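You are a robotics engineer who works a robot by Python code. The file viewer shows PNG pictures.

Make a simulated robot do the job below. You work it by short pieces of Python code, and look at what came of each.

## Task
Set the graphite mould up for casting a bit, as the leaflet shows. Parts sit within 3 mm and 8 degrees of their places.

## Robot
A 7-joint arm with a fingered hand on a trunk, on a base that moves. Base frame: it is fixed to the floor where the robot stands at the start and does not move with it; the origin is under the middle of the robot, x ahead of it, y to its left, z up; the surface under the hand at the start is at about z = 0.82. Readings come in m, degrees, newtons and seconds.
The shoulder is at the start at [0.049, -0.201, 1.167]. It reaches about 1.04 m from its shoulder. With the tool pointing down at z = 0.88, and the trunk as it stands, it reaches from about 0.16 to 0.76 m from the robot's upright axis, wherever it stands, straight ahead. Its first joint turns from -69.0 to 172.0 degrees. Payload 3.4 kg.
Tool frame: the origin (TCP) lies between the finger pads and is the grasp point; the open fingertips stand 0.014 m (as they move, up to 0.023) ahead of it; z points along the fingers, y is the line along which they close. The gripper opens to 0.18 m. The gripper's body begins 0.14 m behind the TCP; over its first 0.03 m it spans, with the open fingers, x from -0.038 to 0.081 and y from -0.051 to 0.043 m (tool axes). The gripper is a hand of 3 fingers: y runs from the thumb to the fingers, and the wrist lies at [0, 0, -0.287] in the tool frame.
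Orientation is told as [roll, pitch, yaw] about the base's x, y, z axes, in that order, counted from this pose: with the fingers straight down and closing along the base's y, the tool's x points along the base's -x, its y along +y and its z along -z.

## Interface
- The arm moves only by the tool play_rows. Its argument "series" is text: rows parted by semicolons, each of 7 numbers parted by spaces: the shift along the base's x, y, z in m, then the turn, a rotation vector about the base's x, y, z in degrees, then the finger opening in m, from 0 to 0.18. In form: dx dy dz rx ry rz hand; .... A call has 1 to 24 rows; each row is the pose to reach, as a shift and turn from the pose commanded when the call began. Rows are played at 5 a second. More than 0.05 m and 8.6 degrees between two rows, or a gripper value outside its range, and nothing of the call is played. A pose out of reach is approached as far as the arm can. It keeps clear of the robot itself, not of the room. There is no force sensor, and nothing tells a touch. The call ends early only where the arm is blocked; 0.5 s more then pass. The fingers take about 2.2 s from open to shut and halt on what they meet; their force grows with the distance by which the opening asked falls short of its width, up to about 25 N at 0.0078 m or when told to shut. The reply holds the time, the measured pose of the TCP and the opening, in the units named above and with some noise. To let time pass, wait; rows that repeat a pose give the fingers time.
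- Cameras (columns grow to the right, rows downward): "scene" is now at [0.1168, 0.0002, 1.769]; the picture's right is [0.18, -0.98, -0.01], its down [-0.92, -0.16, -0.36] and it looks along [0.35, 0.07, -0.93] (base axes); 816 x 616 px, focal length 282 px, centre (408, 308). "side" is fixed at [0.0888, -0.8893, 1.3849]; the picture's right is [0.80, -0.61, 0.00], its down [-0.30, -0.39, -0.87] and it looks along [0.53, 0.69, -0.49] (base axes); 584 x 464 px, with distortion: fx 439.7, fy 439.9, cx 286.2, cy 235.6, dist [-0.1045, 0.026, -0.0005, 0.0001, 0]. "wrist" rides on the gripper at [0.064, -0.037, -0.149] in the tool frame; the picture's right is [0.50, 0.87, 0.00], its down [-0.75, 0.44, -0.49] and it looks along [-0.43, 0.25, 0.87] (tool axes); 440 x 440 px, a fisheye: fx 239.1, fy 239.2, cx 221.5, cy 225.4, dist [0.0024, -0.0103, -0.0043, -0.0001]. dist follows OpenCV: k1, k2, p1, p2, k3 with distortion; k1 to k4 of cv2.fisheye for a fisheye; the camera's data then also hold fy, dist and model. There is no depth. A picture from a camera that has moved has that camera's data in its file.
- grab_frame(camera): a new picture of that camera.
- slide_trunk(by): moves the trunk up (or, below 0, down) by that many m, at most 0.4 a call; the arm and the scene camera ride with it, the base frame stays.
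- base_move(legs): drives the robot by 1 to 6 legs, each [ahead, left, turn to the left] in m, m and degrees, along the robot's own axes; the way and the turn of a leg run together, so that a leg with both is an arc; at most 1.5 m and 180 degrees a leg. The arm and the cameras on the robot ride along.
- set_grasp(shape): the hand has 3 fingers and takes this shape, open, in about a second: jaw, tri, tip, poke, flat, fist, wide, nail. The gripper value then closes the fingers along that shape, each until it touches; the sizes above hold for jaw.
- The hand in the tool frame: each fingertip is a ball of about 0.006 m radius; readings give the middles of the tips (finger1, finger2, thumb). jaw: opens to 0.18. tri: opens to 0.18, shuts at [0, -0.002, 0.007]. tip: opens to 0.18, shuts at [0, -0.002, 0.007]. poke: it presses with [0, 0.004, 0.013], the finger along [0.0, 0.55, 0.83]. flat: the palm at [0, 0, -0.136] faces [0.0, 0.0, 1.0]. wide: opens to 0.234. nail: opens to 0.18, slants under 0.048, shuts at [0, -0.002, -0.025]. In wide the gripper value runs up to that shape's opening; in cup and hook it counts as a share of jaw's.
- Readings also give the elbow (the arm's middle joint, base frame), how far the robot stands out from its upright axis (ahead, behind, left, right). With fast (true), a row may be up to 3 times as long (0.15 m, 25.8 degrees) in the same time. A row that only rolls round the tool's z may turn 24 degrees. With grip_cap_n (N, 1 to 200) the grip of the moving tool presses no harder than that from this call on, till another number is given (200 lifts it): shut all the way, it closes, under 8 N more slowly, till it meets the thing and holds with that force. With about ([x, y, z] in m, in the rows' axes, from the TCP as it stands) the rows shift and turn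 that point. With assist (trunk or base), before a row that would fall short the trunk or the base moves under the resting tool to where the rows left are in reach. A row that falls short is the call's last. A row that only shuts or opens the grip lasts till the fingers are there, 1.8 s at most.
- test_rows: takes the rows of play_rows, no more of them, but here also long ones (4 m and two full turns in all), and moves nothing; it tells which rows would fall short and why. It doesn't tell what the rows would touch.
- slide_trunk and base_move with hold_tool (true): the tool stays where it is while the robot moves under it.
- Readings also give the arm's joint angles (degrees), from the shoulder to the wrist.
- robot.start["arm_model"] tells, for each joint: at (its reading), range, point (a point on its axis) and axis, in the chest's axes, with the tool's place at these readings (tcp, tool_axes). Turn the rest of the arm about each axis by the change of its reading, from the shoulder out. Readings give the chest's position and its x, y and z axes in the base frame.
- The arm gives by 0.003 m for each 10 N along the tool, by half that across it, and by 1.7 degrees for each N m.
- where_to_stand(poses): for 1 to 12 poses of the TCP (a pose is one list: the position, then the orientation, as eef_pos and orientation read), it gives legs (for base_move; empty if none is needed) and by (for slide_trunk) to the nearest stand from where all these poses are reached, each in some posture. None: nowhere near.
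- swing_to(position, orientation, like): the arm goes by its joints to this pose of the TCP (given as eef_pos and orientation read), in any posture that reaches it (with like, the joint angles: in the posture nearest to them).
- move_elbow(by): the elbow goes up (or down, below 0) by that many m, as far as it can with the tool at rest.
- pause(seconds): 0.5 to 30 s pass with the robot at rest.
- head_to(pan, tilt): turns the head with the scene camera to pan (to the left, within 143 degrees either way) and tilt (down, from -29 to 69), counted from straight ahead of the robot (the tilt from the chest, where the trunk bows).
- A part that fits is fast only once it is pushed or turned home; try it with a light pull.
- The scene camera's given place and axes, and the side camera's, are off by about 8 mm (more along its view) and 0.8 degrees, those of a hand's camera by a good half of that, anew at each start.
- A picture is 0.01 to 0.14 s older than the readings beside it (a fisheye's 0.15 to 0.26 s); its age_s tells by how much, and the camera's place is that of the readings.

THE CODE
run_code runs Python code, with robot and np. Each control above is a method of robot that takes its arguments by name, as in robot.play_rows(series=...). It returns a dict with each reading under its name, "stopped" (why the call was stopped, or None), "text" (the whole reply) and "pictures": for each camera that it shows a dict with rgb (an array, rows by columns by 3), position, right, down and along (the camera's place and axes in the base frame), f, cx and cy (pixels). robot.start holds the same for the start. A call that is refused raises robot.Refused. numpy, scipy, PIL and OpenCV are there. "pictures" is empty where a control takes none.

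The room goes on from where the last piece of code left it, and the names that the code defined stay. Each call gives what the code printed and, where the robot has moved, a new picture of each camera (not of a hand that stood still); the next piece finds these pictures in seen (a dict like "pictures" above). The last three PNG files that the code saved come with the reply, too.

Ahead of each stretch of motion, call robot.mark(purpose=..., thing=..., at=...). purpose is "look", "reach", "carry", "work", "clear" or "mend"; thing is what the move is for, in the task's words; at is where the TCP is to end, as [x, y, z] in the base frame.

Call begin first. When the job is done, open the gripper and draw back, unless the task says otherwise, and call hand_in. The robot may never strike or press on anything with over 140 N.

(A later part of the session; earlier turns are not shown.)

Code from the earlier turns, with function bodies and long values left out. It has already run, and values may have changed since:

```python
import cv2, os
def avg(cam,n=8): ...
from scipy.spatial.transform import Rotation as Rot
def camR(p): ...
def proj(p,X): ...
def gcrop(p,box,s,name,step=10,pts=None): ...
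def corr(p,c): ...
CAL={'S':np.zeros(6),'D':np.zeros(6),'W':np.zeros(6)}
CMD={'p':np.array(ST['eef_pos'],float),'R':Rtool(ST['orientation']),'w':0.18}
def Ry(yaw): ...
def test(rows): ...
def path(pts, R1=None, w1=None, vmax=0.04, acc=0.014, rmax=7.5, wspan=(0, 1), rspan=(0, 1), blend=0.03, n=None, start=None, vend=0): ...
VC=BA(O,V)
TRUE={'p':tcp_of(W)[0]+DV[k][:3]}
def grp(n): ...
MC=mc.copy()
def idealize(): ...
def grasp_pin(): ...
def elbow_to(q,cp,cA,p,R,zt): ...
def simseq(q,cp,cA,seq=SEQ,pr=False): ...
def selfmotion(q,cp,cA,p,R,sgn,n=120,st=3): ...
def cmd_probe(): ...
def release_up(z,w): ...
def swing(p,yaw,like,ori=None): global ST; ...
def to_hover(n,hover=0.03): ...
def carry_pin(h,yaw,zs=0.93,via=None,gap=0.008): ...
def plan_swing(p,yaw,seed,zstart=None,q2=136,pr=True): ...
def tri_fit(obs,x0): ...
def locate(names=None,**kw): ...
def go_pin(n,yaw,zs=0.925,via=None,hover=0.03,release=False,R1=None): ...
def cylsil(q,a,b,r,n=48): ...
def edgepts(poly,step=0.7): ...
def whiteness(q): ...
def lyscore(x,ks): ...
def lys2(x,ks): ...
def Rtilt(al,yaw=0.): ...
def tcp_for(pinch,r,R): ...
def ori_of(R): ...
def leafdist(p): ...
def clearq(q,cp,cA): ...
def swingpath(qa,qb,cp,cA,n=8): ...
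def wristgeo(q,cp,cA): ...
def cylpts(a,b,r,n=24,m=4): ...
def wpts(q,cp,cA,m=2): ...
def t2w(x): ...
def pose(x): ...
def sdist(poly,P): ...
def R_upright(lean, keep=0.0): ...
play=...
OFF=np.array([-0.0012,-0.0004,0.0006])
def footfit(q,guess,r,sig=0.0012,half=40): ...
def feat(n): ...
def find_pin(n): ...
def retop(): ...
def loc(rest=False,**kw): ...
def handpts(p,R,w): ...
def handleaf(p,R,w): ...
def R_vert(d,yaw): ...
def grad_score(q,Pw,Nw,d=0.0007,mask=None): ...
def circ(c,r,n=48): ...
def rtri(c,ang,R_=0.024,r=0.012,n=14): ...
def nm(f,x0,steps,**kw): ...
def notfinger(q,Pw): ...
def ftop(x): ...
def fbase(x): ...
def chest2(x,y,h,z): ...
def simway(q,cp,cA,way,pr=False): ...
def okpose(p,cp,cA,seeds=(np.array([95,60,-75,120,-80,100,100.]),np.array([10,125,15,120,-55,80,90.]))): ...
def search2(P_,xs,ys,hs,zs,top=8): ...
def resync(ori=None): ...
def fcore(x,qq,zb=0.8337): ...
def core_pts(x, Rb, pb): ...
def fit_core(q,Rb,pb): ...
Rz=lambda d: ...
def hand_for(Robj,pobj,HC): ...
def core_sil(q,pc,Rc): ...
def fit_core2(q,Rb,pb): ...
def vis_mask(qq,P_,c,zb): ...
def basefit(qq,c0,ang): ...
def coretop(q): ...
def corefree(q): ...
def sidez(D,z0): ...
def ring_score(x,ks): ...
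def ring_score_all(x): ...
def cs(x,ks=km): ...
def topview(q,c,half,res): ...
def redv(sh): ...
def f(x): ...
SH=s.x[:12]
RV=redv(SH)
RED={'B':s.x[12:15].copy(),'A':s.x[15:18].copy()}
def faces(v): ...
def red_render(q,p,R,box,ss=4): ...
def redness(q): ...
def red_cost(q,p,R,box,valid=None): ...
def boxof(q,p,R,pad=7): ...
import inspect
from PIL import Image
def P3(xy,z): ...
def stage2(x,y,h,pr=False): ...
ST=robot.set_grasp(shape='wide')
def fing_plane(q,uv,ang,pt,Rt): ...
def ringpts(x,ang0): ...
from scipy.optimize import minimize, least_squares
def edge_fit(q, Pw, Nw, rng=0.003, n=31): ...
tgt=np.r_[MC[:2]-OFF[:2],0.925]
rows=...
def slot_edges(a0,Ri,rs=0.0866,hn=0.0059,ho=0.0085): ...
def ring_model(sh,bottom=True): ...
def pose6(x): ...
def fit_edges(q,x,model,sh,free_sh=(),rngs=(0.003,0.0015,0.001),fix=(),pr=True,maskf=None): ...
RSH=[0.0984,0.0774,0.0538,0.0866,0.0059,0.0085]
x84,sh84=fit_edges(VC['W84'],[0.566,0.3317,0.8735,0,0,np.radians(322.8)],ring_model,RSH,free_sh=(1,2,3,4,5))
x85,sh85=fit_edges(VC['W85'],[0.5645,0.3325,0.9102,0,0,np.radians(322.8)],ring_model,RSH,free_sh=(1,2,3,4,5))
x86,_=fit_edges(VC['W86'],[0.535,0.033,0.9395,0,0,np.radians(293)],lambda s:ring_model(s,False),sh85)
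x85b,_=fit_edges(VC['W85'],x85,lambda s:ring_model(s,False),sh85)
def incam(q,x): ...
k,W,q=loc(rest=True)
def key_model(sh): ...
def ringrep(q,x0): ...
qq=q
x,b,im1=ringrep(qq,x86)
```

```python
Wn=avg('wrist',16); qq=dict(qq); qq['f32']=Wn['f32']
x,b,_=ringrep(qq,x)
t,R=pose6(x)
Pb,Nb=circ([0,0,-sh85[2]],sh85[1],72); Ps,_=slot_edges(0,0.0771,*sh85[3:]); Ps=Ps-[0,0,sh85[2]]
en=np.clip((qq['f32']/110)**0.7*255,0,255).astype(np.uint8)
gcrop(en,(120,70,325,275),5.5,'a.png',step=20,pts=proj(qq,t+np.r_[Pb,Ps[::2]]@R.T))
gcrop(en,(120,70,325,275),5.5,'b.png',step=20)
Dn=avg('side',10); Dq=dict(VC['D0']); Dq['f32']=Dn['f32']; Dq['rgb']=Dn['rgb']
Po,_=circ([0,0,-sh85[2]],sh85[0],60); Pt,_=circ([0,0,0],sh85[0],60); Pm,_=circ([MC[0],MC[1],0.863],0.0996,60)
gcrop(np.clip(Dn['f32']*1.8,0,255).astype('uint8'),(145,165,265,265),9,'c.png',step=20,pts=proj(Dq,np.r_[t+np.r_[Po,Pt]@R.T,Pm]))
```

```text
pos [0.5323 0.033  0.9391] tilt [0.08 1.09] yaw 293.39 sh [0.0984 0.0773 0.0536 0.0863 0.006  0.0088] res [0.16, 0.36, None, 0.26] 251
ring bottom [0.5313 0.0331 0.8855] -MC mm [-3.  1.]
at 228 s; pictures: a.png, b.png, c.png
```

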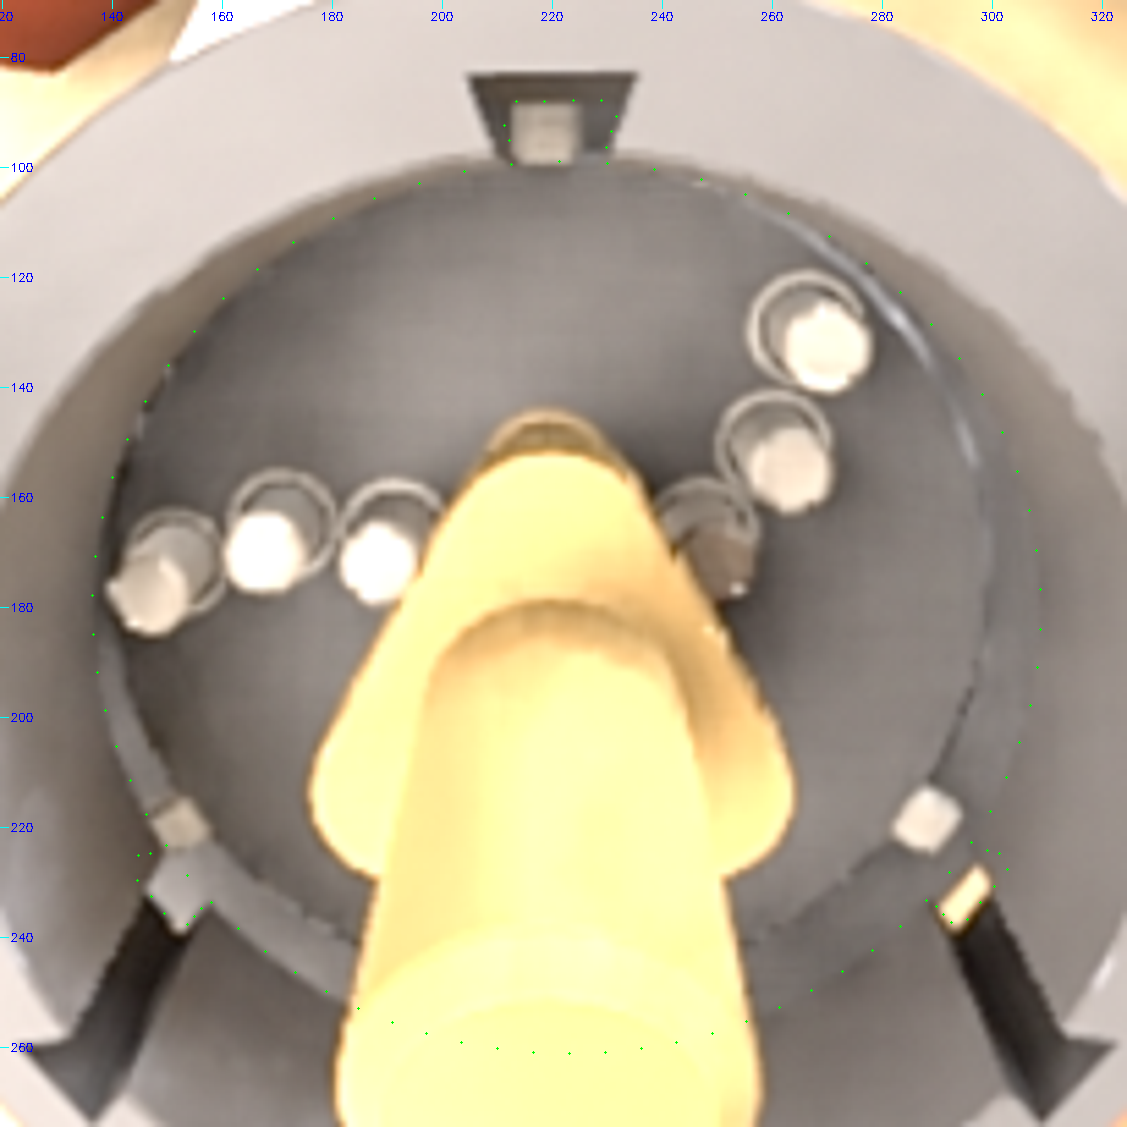

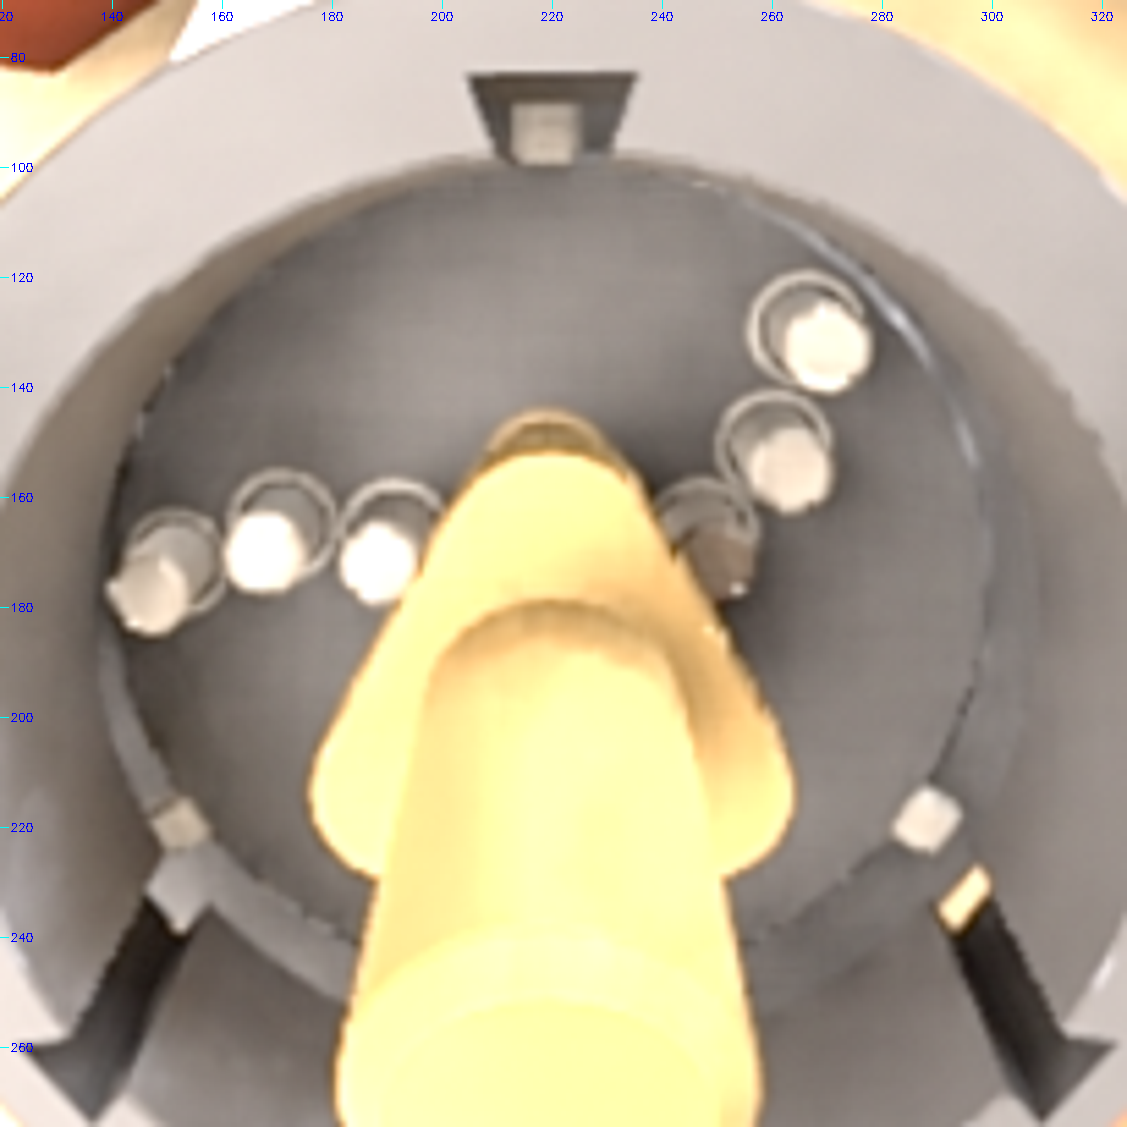

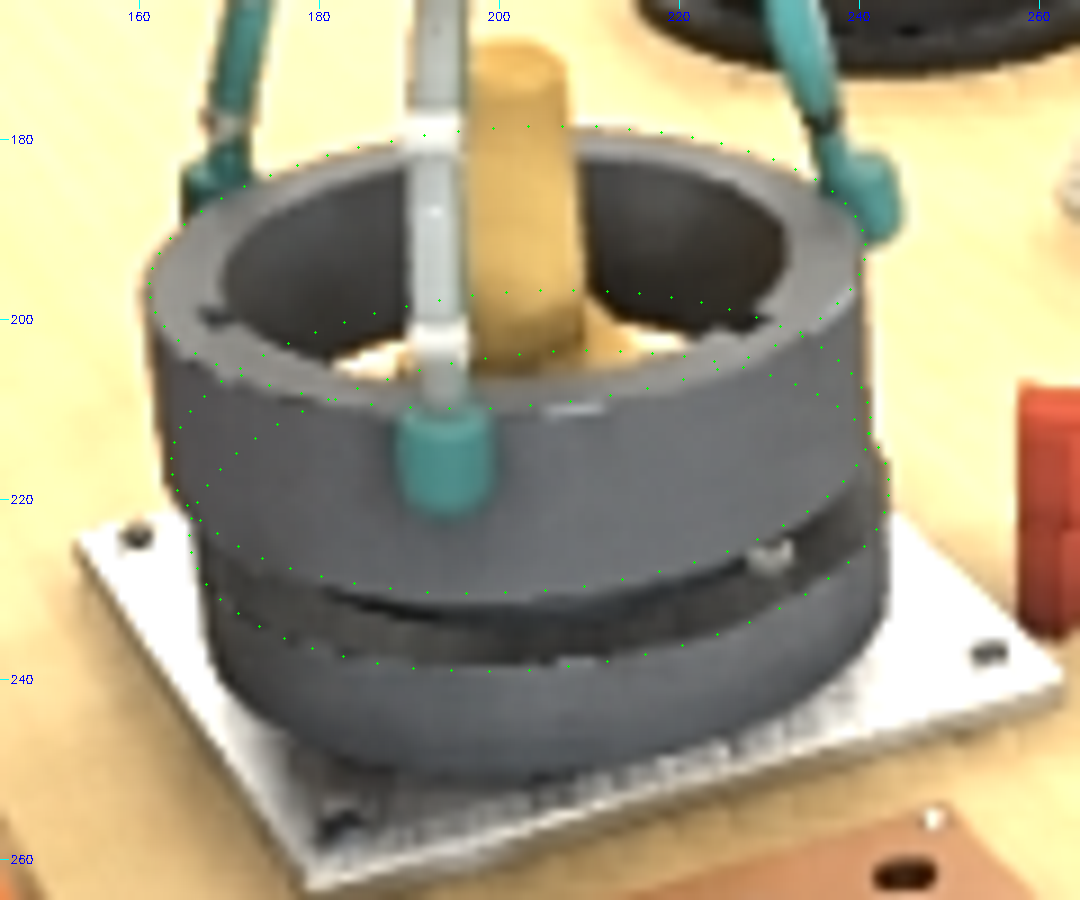

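```python
robot.mark(purpose='carry',thing='gauge ring',at=[0.536,0.032,0.902])
Rc=Rot.from_rotvec(np.radians([-0.05,-0.9,-0.05])).as_matrix()
b1=np.array([0.5341-0.0002,0.0322+0.0002,0.8745])
p1=CMD['p']+(b1-b)+(Rc-np.eye(3))@(TRUE['p']-b)
print(p1-CMD['p'])
rows=path([p1],Rc@CMD['R'],n=4)
r=play(rows)
Wn=avg('wrist',12); k,W,q=loc(rest=True); qq=dict(q); qq['f32']=Wn['f32']
x,b,im1=ringrep(qq,np.r_[b1+[0,0,sh85[2]],0,0,x[5]])
xk,shk=fit_edges(qq,[MC[0],MC[1],0.87,0,0,np.radians(293.3)],key_model,[0.075,0.085,0.005],free_sh=(0,1,2),fix=(2,3,4),rngs=(0.002,0.0015))
Image.fromarray(im1).save('a.png')
t,R=pose6(x); en=np.clip((qq['f32']/110)**0.7*255,0,255).astype(np.uint8)
gcrop(en,(120,70,325,275),5.5,'b.png',step=20,pts=proj(qq,t+np.r_[Pb,Ps[::2]]@R.T))
```

```text
[ 0.002  -0.0006 -0.0109]
t 229.2 pos [0.537, 0.0317, 0.9145] ori [-0.9, -0.1, 82.8] w 0.2089 q [85.7, 53.1, -86.2, 127.0, -95.6, 91.2, 92.9] base [0.1477, 0.0962, 12.1] stopped None
   err mm [-0.5 -0.1  0.4] deg [ 0.04 -0.01 -0.15]
W84 n 4 med res 0.12 bad [] tcp [0.5357 0.0319 0.9137] -cmd [-1.8  0.  -0.4] -read [-1.3  0.2 -0.8] rot [ 0.28  0.18 -0.3 ]
pos [0.5332 0.0328 0.9282] tilt [0.12 0.26] yaw 292.97 sh [0.0984 0.0773 0.0536 0.0863 0.006  0.0088] res [0.18, 0.36, None, 0.27] 244
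ring bottom [0.533  0.0329 0.8746] -MC mm [-1.3  0.9]
pos [0.5343 0.0324 0.87  ] tilt [0. 0.] yaw 292.9 sh [0.075  0.0852 0.0042] res [0.24] 55
at 229 s; pictures: scene, wrist, side, a.png, b.png
```

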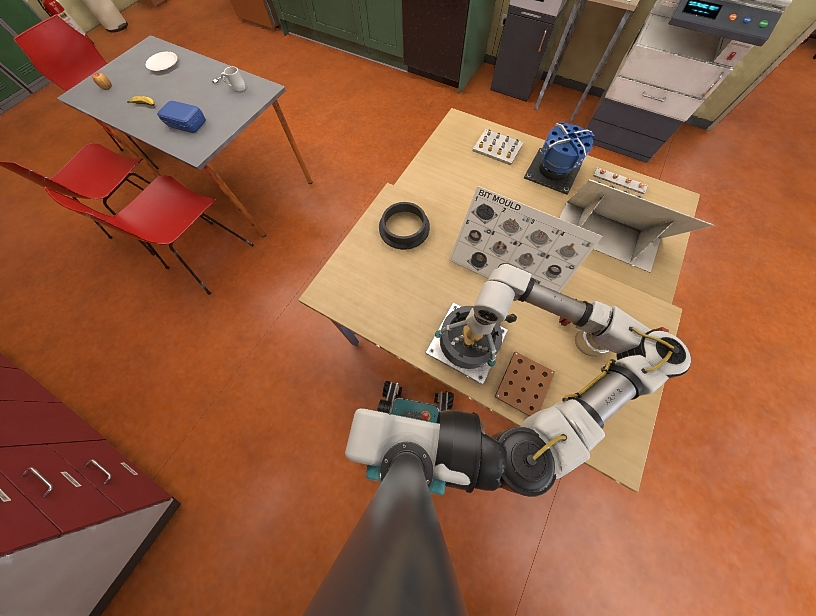

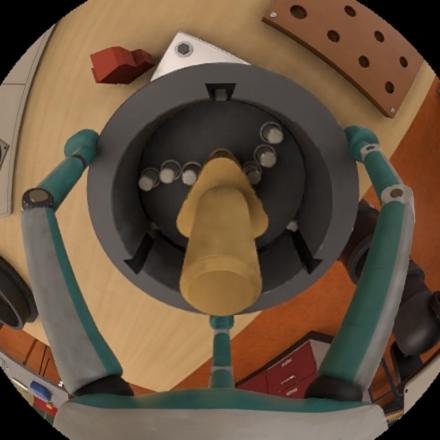

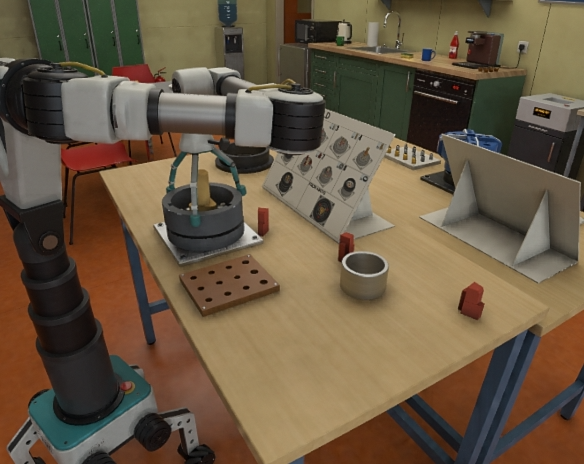

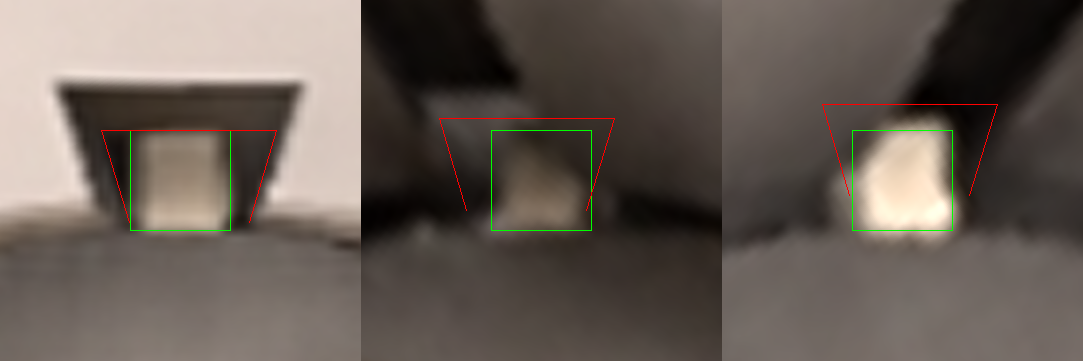

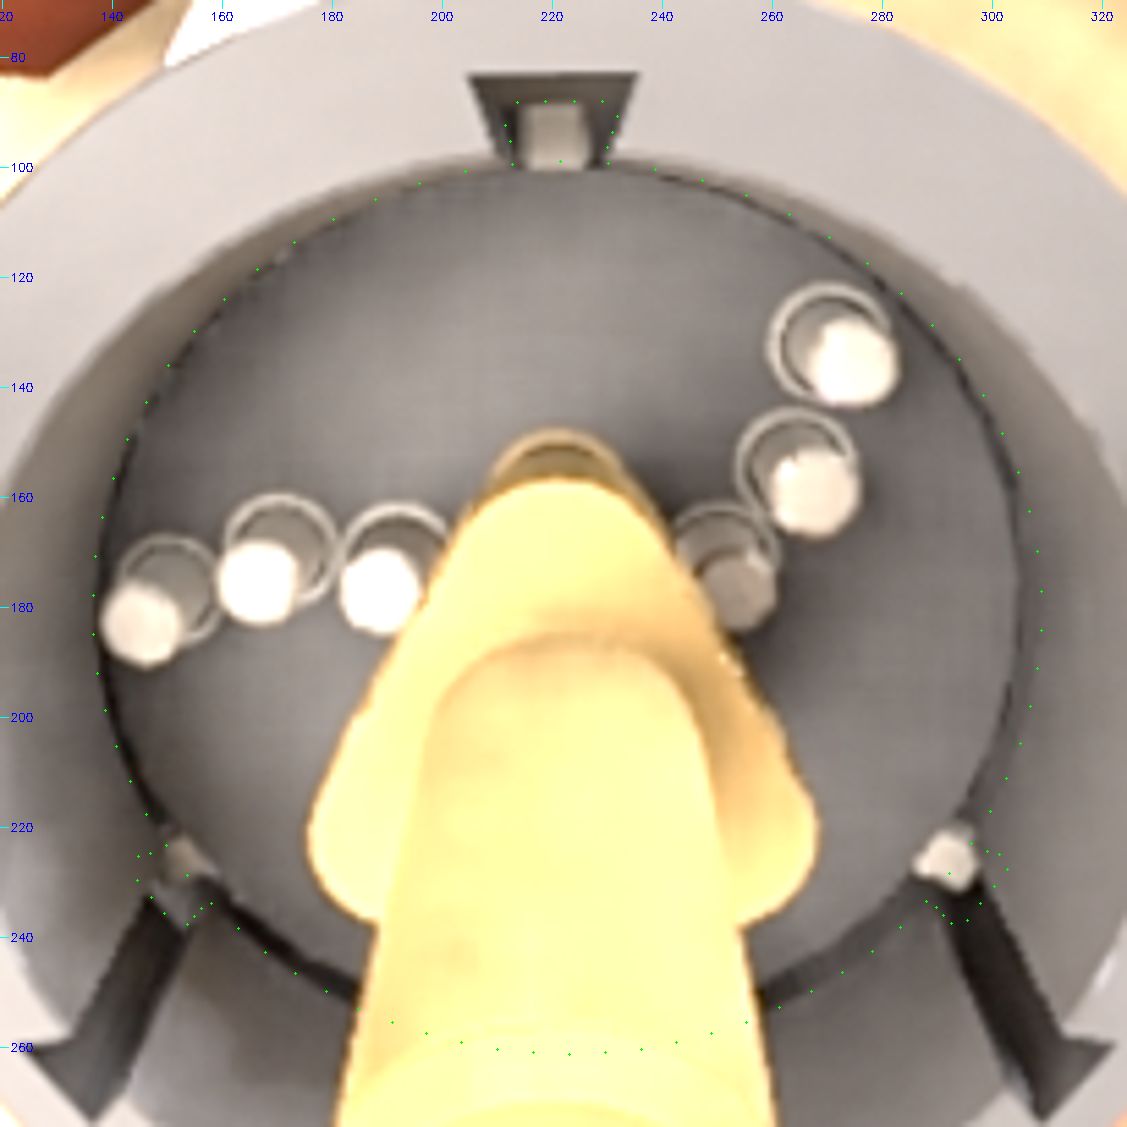

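```python
robot.mark(purpose='carry',thing='gauge ring',at=[0.538,0.031,0.902])
p1=CMD['p']+[0.001,-0.0005,-0.002]; p2=p1+[0,0,-0.0098]
rows=[(CMD['p']+[0.0006,-0.0003,-0.0006],CMD['R'],CMD['w']),(p1,CMD['R'],CMD['w'])]+[(p1+(p2-p1)*u,CMD['R'],CMD['w']) for u in (0.2,0.42,0.64,0.84,1)]
r=play(rows); print(ST['fingertips'])
Wn=avg('wrist',12); k,W,q=loc(rest=True); qq=dict(q); qq['f32']=Wn['f32']
x,b,im1=ringrep(qq,np.r_[0.534,0.032,0.9175,0,0,x[5]])
print(incam(qq,x)[0])
Image.fromarray(im1).save('a.png')
t,R=pose6(x); en=np.clip((qq['f32']/110)**0.7*255,0,255).astype(np.uint8)
gcrop(en,(120,70,325,275),5.5,'b.png',step=20)
Dn=avg('side',10)
gcrop(np.clip(Dn['f32']*1.8,0,255).astype('uint8'),(145,165,265,265),9,'c.png',step=20)
```

```text
t 230.9 pos [0.5394, 0.0313, 0.9068] ori [-1.4, -0.1, 82.7] w 0.2089 q [84.9, 53.1, -86.7, 126.7, -96.9, 90.8, 92.7] base [0.1478, 0.0961, 12.1] stopped None
   err mm [ 0.9 -0.   4.5] deg [-0.02 -0.5  -0.25]
[[0.0904, 0.054, -0.0004], [-0.0908, 0.0533, 0.0009], [0.0004, -0.1028, 0.0006]]
W85 n 4 med res 0.1 bad [] tcp [0.5374 0.0309 0.906 ] -cmd [-1.1 -0.4  3.7] -read [-2.  -0.4 -0.8] rot [-0.19 -0.31 -0.27]
pos [0.5341 0.0322 0.9206] tilt [-0.52 -0.16] yaw 293.08 sh [0.0984 0.0773 0.0536 0.0863 0.006  0.0088] res [0.18, 0.37, None, 0.31] 226
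ring bottom [0.5343 0.0317 0.8669] -MC mm [ 0.1 -0.3]
[ 0.0005 -0.0039  0.1591]
at 231 s; pictures: scene, wrist, side, a.png, b.png, c.png
```

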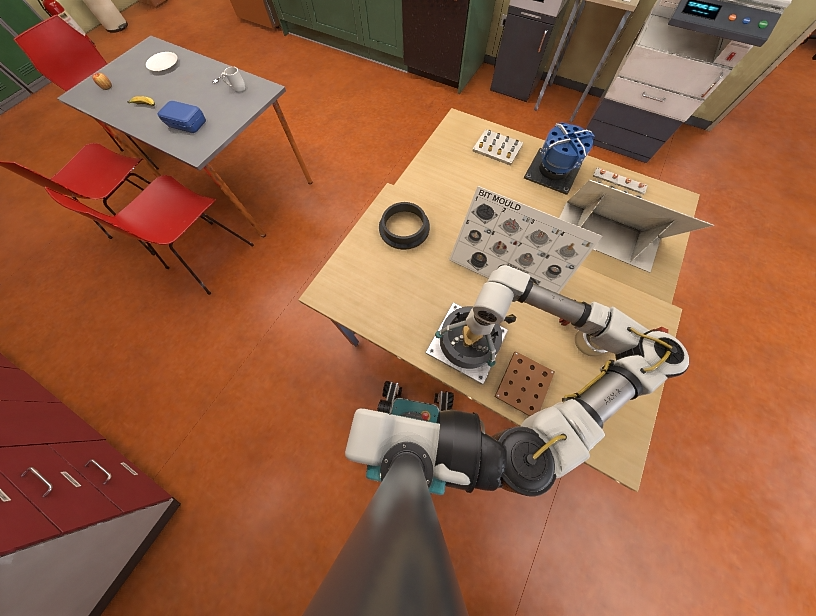

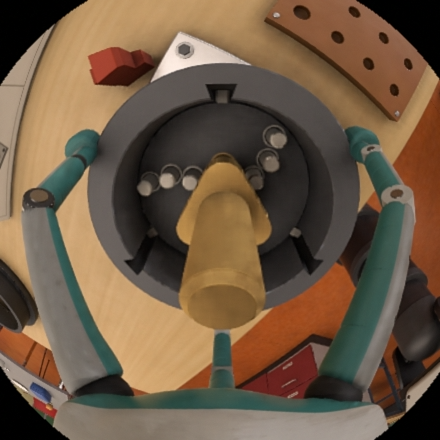

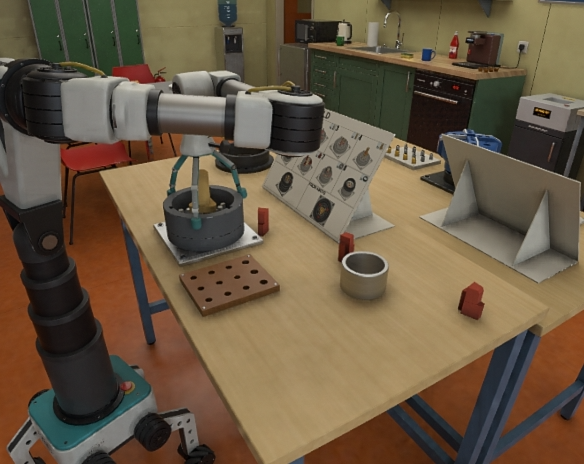

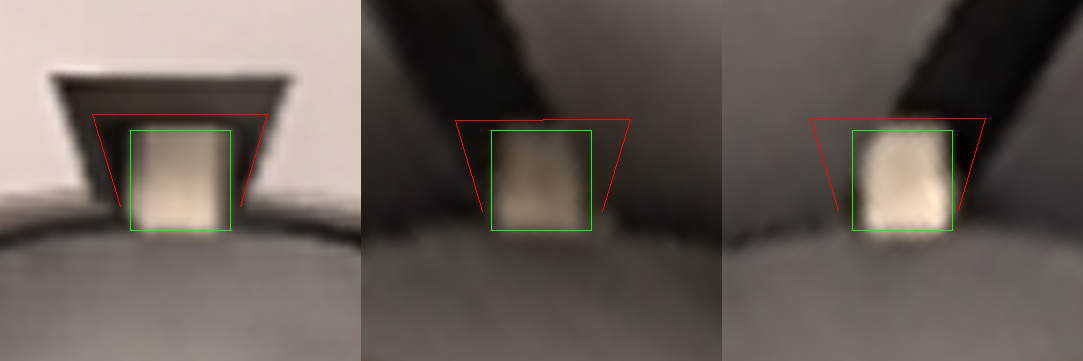

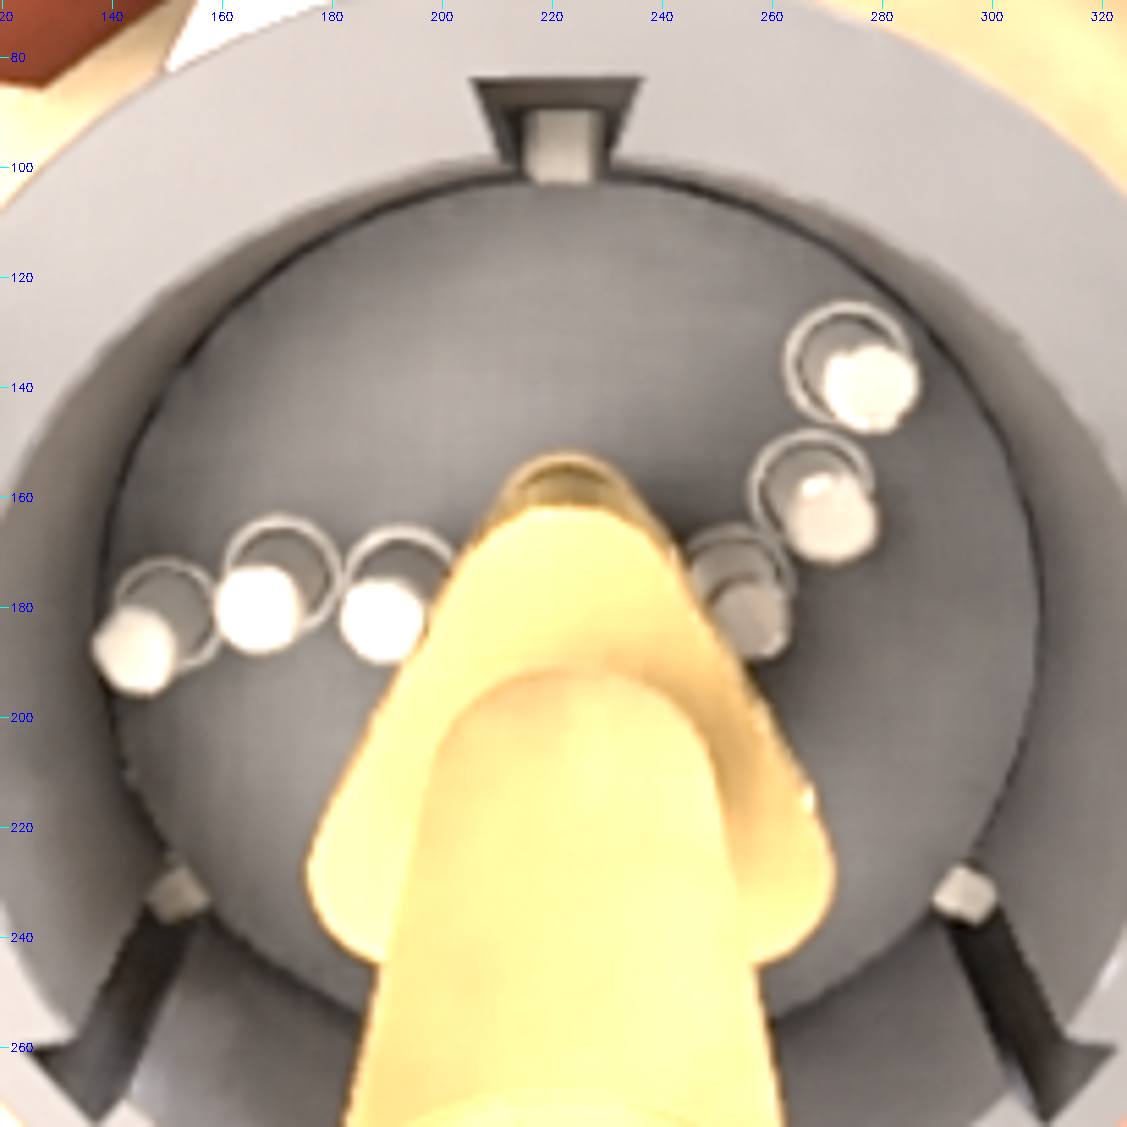

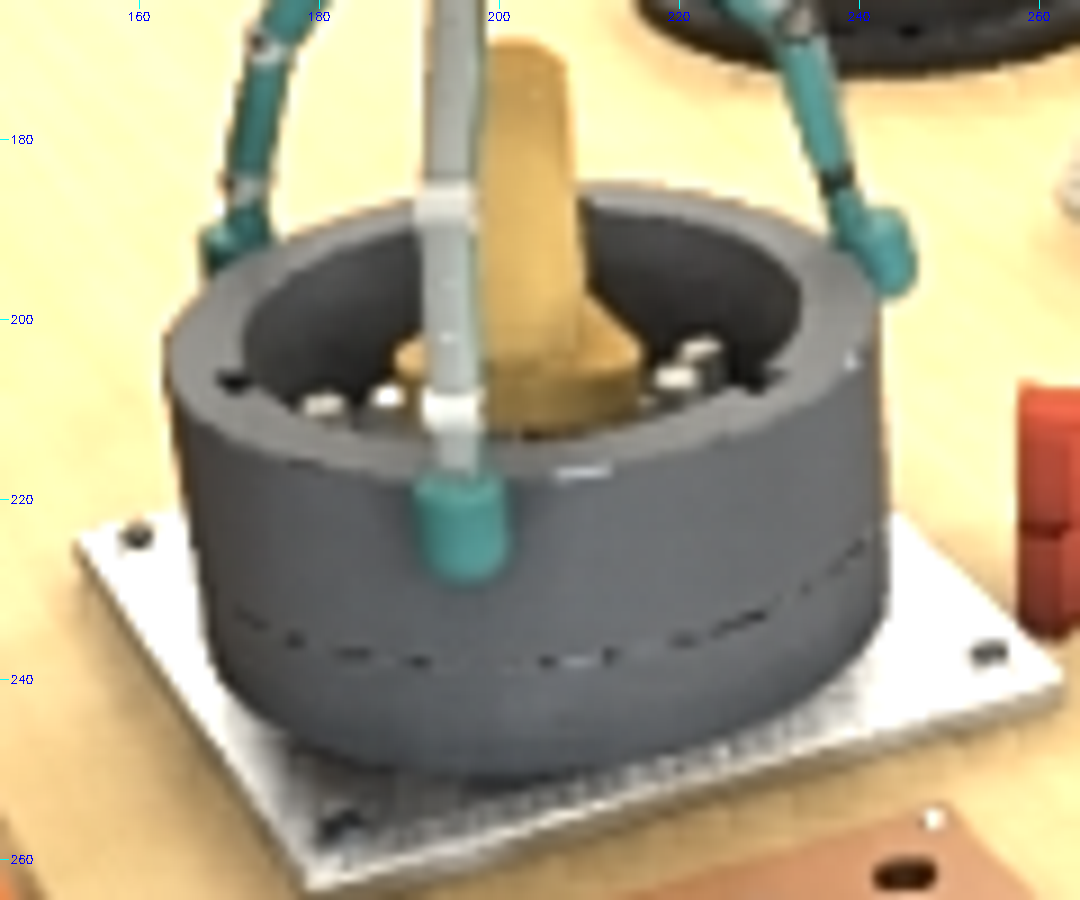

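```python
def u2(a): return np.array([np.cos(np.radians(a)),np.sin(np.radians(a))])
robot.mark(purpose='clear',thing='gauge ring',at=[0.537,0.031,0.94])
p0=CMD['p']+[0,0,0.003]
r=play([(p0,CMD['R'],0.214),(p0,CMD['R'],0.234)])
phB=np.degrees(RED['B'][2]); cB=RED['B'][:2]-0.011*u2(phB)
rows=path([P3(p0,1.04),P3((0.66,-0.15),1.035),P3(cB,0.98),P3(cB,0.915)],Ry(phB-150),0.062,blend=[0.045,0.06,0.04],rspan=(0.2,0.85),wspan=(0.22,0.9))
print(len(rows)); test(rows)
def post_clear(rows):
    m=9
    for p_,R_,w_ in rows:
        Pn,rr=handpts(p_,R_,w_); d=np.hypot(np.maximum(np.linalg.norm(Pn[:,:2]-MC[:2],axis=1)-0.018,0),np.maximum(Pn[:,2]-0.996,0))-rr; m=min(m,d.min())
    return m
print(post_clear(rows),min(handleaf(*r_) for r_ in rows))
Dn=avg('side',10); gcrop(np.clip(Dn['f32']*1.8,0,255).astype('uint8'),(145,165,265,265),9,'c.png',step=20)
Wn=avg('wrist',10); k,W,q=loc(rest=True); qq=dict(q); qq['f32']=Wn['f32']
x,b,im1=ringrep(qq,np.r_[0.534,0.032,0.9195,0,0,x[5]]); print(ST['fingertips'])
```

```text
t 232.2 pos [0.5379, 0.0318, 0.9048] ori [-0.8, 0.0, 82.8] w 0.2334 q [84.6, 53.2, -86.7, 126.5, -96.7, 90.5, 92.5] base [0.1477, 0.0962, 12.1] stopped None
   err mm [-0.6  0.5 -0.5] deg [-0.05  0.11 -0.15]
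18
every row is in reach
fingertips at the last pose, as now bent (base frame): [[0.626, -0.296, 0.925], [0.785, -0.152, 0.925], [0.83, -0.363, 0.924]]
0.01488598120005185 0.061484322050927624
W86 n 4 med res 0.09 bad [] tcp [0.5366 0.0319 0.9048] -cmd [-1.8  0.5 -0.5] -read [-1.3  0.1 -0. ] rot [ 0.16  0.11 -0.24]
pos [0.5343 0.032  0.9209] tilt [-0.4  -0.11] yaw 293.07 sh [0.0984 0.0773 0.0536 0.0863 0.006  0.0088] res [0.15, 0.41, None, 0.25] 229
ring bottom [0.5344 0.0317 0.8672] -MC mm [ 0.1 -0.4]
[[0.1068, 0.0617, -0.0097], [-0.1076, 0.0619, -0.0097], [-0.0004, -0.1246, -0.0087]]
at 232 s; pictures: scene, wrist, side, c.png
```

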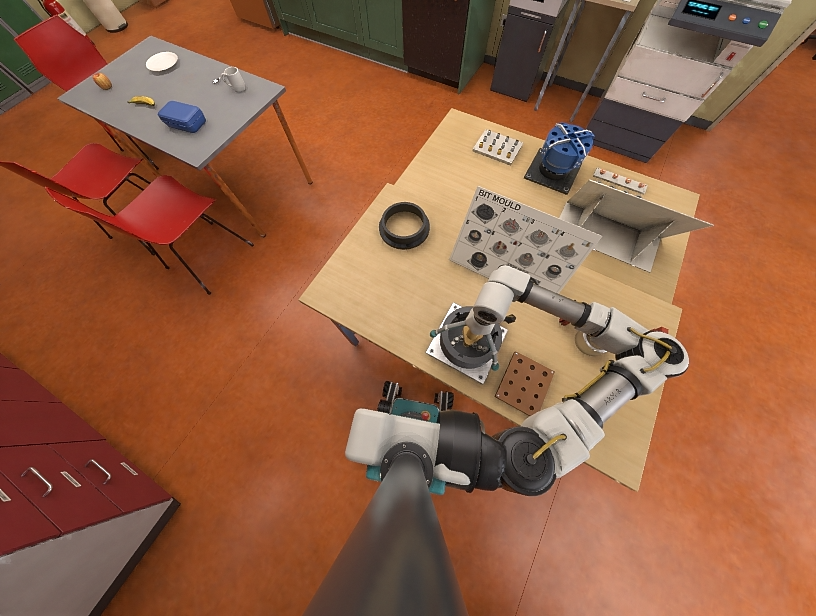

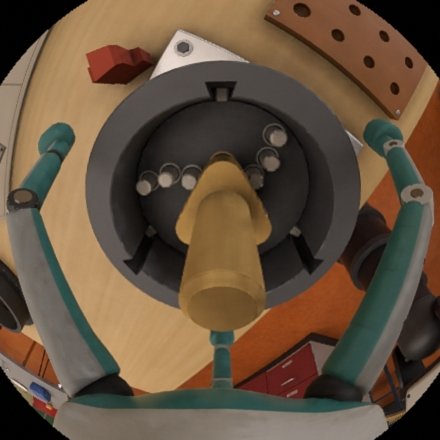

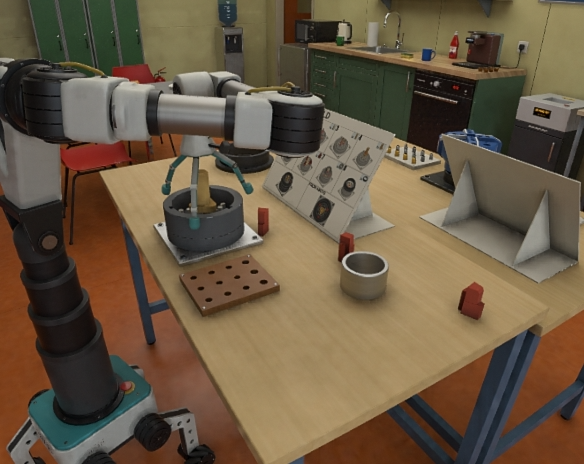

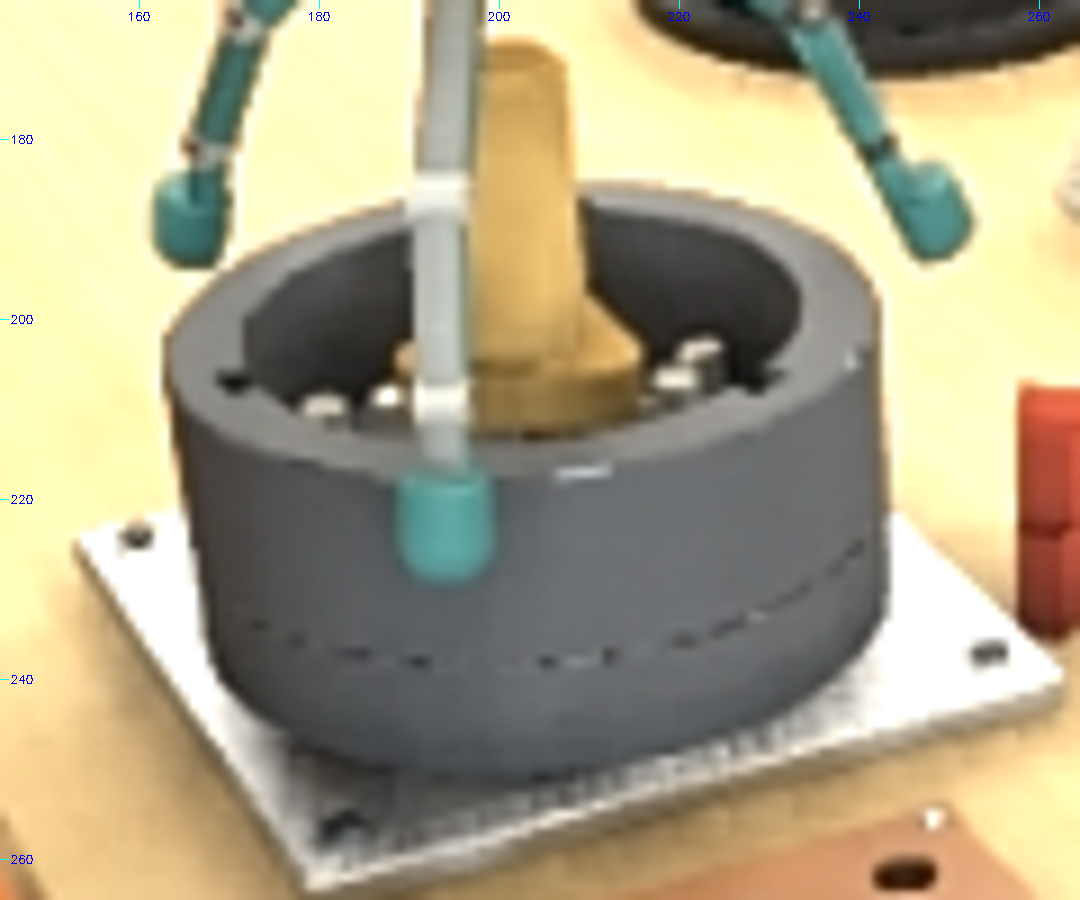

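```python
RINGX=x.copy(); VC['R_seat']=qq
robot.mark(purpose='reach',thing='red block',at=[float(cB[0]),float(cB[1]),0.885])
r=play(rows); print(ST['fingertips'])
W=avg('wrist',8); VC['Bh']=corr(W,CAL['W'])
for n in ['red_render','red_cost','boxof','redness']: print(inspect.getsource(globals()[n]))
print(SH); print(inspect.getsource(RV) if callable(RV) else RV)
gcrop(W,(140,110,300,270),7,'a.png',step=20)
```

```text
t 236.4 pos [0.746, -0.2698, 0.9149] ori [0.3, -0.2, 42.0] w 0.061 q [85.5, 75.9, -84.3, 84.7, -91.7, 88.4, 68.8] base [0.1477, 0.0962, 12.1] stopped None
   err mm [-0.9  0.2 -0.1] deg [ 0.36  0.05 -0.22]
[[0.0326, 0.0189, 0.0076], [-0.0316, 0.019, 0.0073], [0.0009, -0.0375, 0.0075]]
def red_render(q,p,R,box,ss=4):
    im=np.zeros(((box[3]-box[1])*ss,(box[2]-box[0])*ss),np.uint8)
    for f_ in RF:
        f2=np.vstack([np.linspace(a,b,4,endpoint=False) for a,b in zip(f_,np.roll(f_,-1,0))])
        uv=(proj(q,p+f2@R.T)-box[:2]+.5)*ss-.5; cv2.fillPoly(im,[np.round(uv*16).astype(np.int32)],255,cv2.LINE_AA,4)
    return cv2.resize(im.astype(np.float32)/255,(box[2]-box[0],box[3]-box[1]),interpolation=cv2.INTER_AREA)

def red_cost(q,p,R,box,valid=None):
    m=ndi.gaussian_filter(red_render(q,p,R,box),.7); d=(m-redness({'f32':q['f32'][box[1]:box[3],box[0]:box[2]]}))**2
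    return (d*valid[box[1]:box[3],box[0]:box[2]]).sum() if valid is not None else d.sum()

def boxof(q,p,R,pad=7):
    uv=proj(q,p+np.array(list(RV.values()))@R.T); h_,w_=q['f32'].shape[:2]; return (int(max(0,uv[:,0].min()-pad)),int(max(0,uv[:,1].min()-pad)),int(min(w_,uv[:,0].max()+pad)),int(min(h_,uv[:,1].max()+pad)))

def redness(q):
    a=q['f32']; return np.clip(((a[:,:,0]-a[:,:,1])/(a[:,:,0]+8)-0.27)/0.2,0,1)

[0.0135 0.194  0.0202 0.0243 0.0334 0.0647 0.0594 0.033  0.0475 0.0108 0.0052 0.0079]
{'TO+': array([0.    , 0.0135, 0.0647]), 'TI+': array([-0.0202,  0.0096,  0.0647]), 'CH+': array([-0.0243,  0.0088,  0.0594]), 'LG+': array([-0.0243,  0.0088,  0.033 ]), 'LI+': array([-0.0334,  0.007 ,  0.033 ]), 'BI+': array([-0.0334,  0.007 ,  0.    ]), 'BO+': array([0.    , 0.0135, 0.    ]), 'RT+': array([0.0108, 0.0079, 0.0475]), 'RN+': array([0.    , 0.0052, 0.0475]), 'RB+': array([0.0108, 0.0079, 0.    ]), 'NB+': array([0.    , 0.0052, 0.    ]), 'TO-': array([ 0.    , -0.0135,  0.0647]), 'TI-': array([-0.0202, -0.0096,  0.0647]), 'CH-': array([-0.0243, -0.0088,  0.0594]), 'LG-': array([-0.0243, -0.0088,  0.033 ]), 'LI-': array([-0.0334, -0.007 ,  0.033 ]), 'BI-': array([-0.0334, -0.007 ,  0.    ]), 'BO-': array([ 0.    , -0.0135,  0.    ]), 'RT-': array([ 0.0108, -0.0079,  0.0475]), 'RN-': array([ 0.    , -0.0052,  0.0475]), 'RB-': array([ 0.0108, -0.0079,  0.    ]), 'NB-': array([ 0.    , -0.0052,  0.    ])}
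at 236 s; pictures: scene, wrist, side, a.png
```

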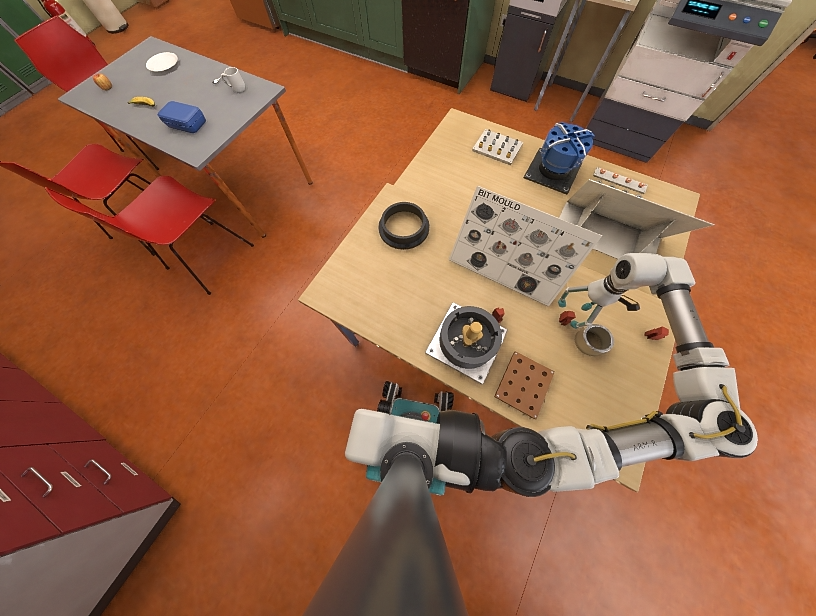

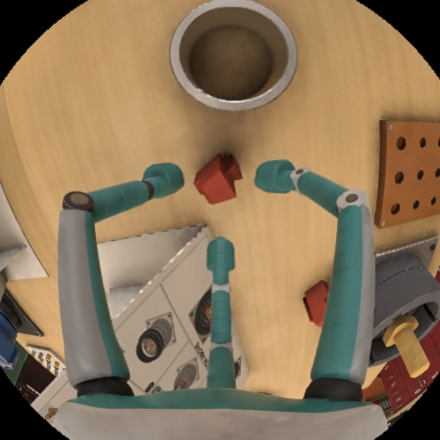

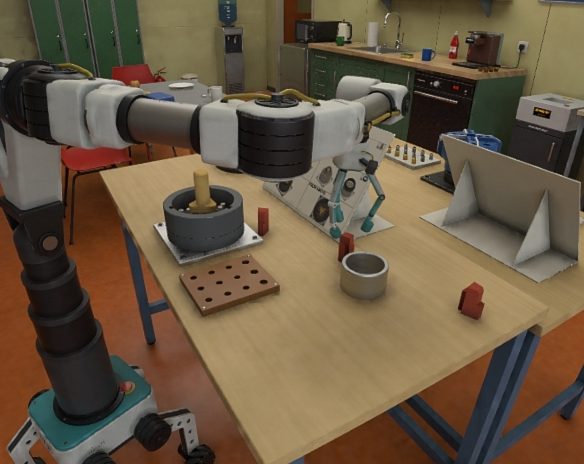

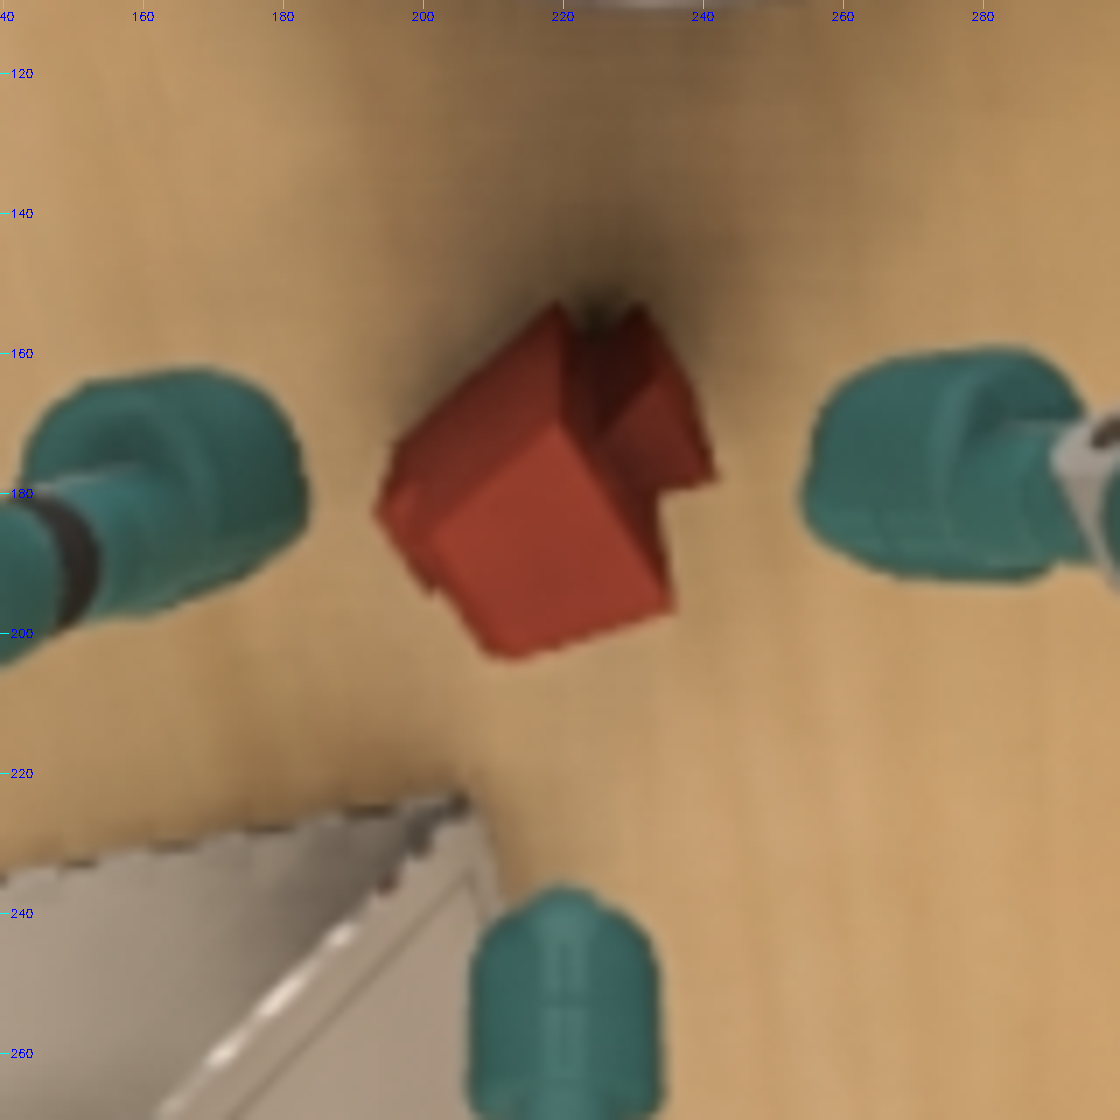

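```python
from matplotlib.path import Path as MPath
```

```text
Traceback (most recent call last):
  File "code108", line 1, in <module>
    from matplotlib.path import Path as MPath
ModuleNotFoundError: No module named 'matplotlib'
at 236 s; pictures: none, as the robot has not moved
```

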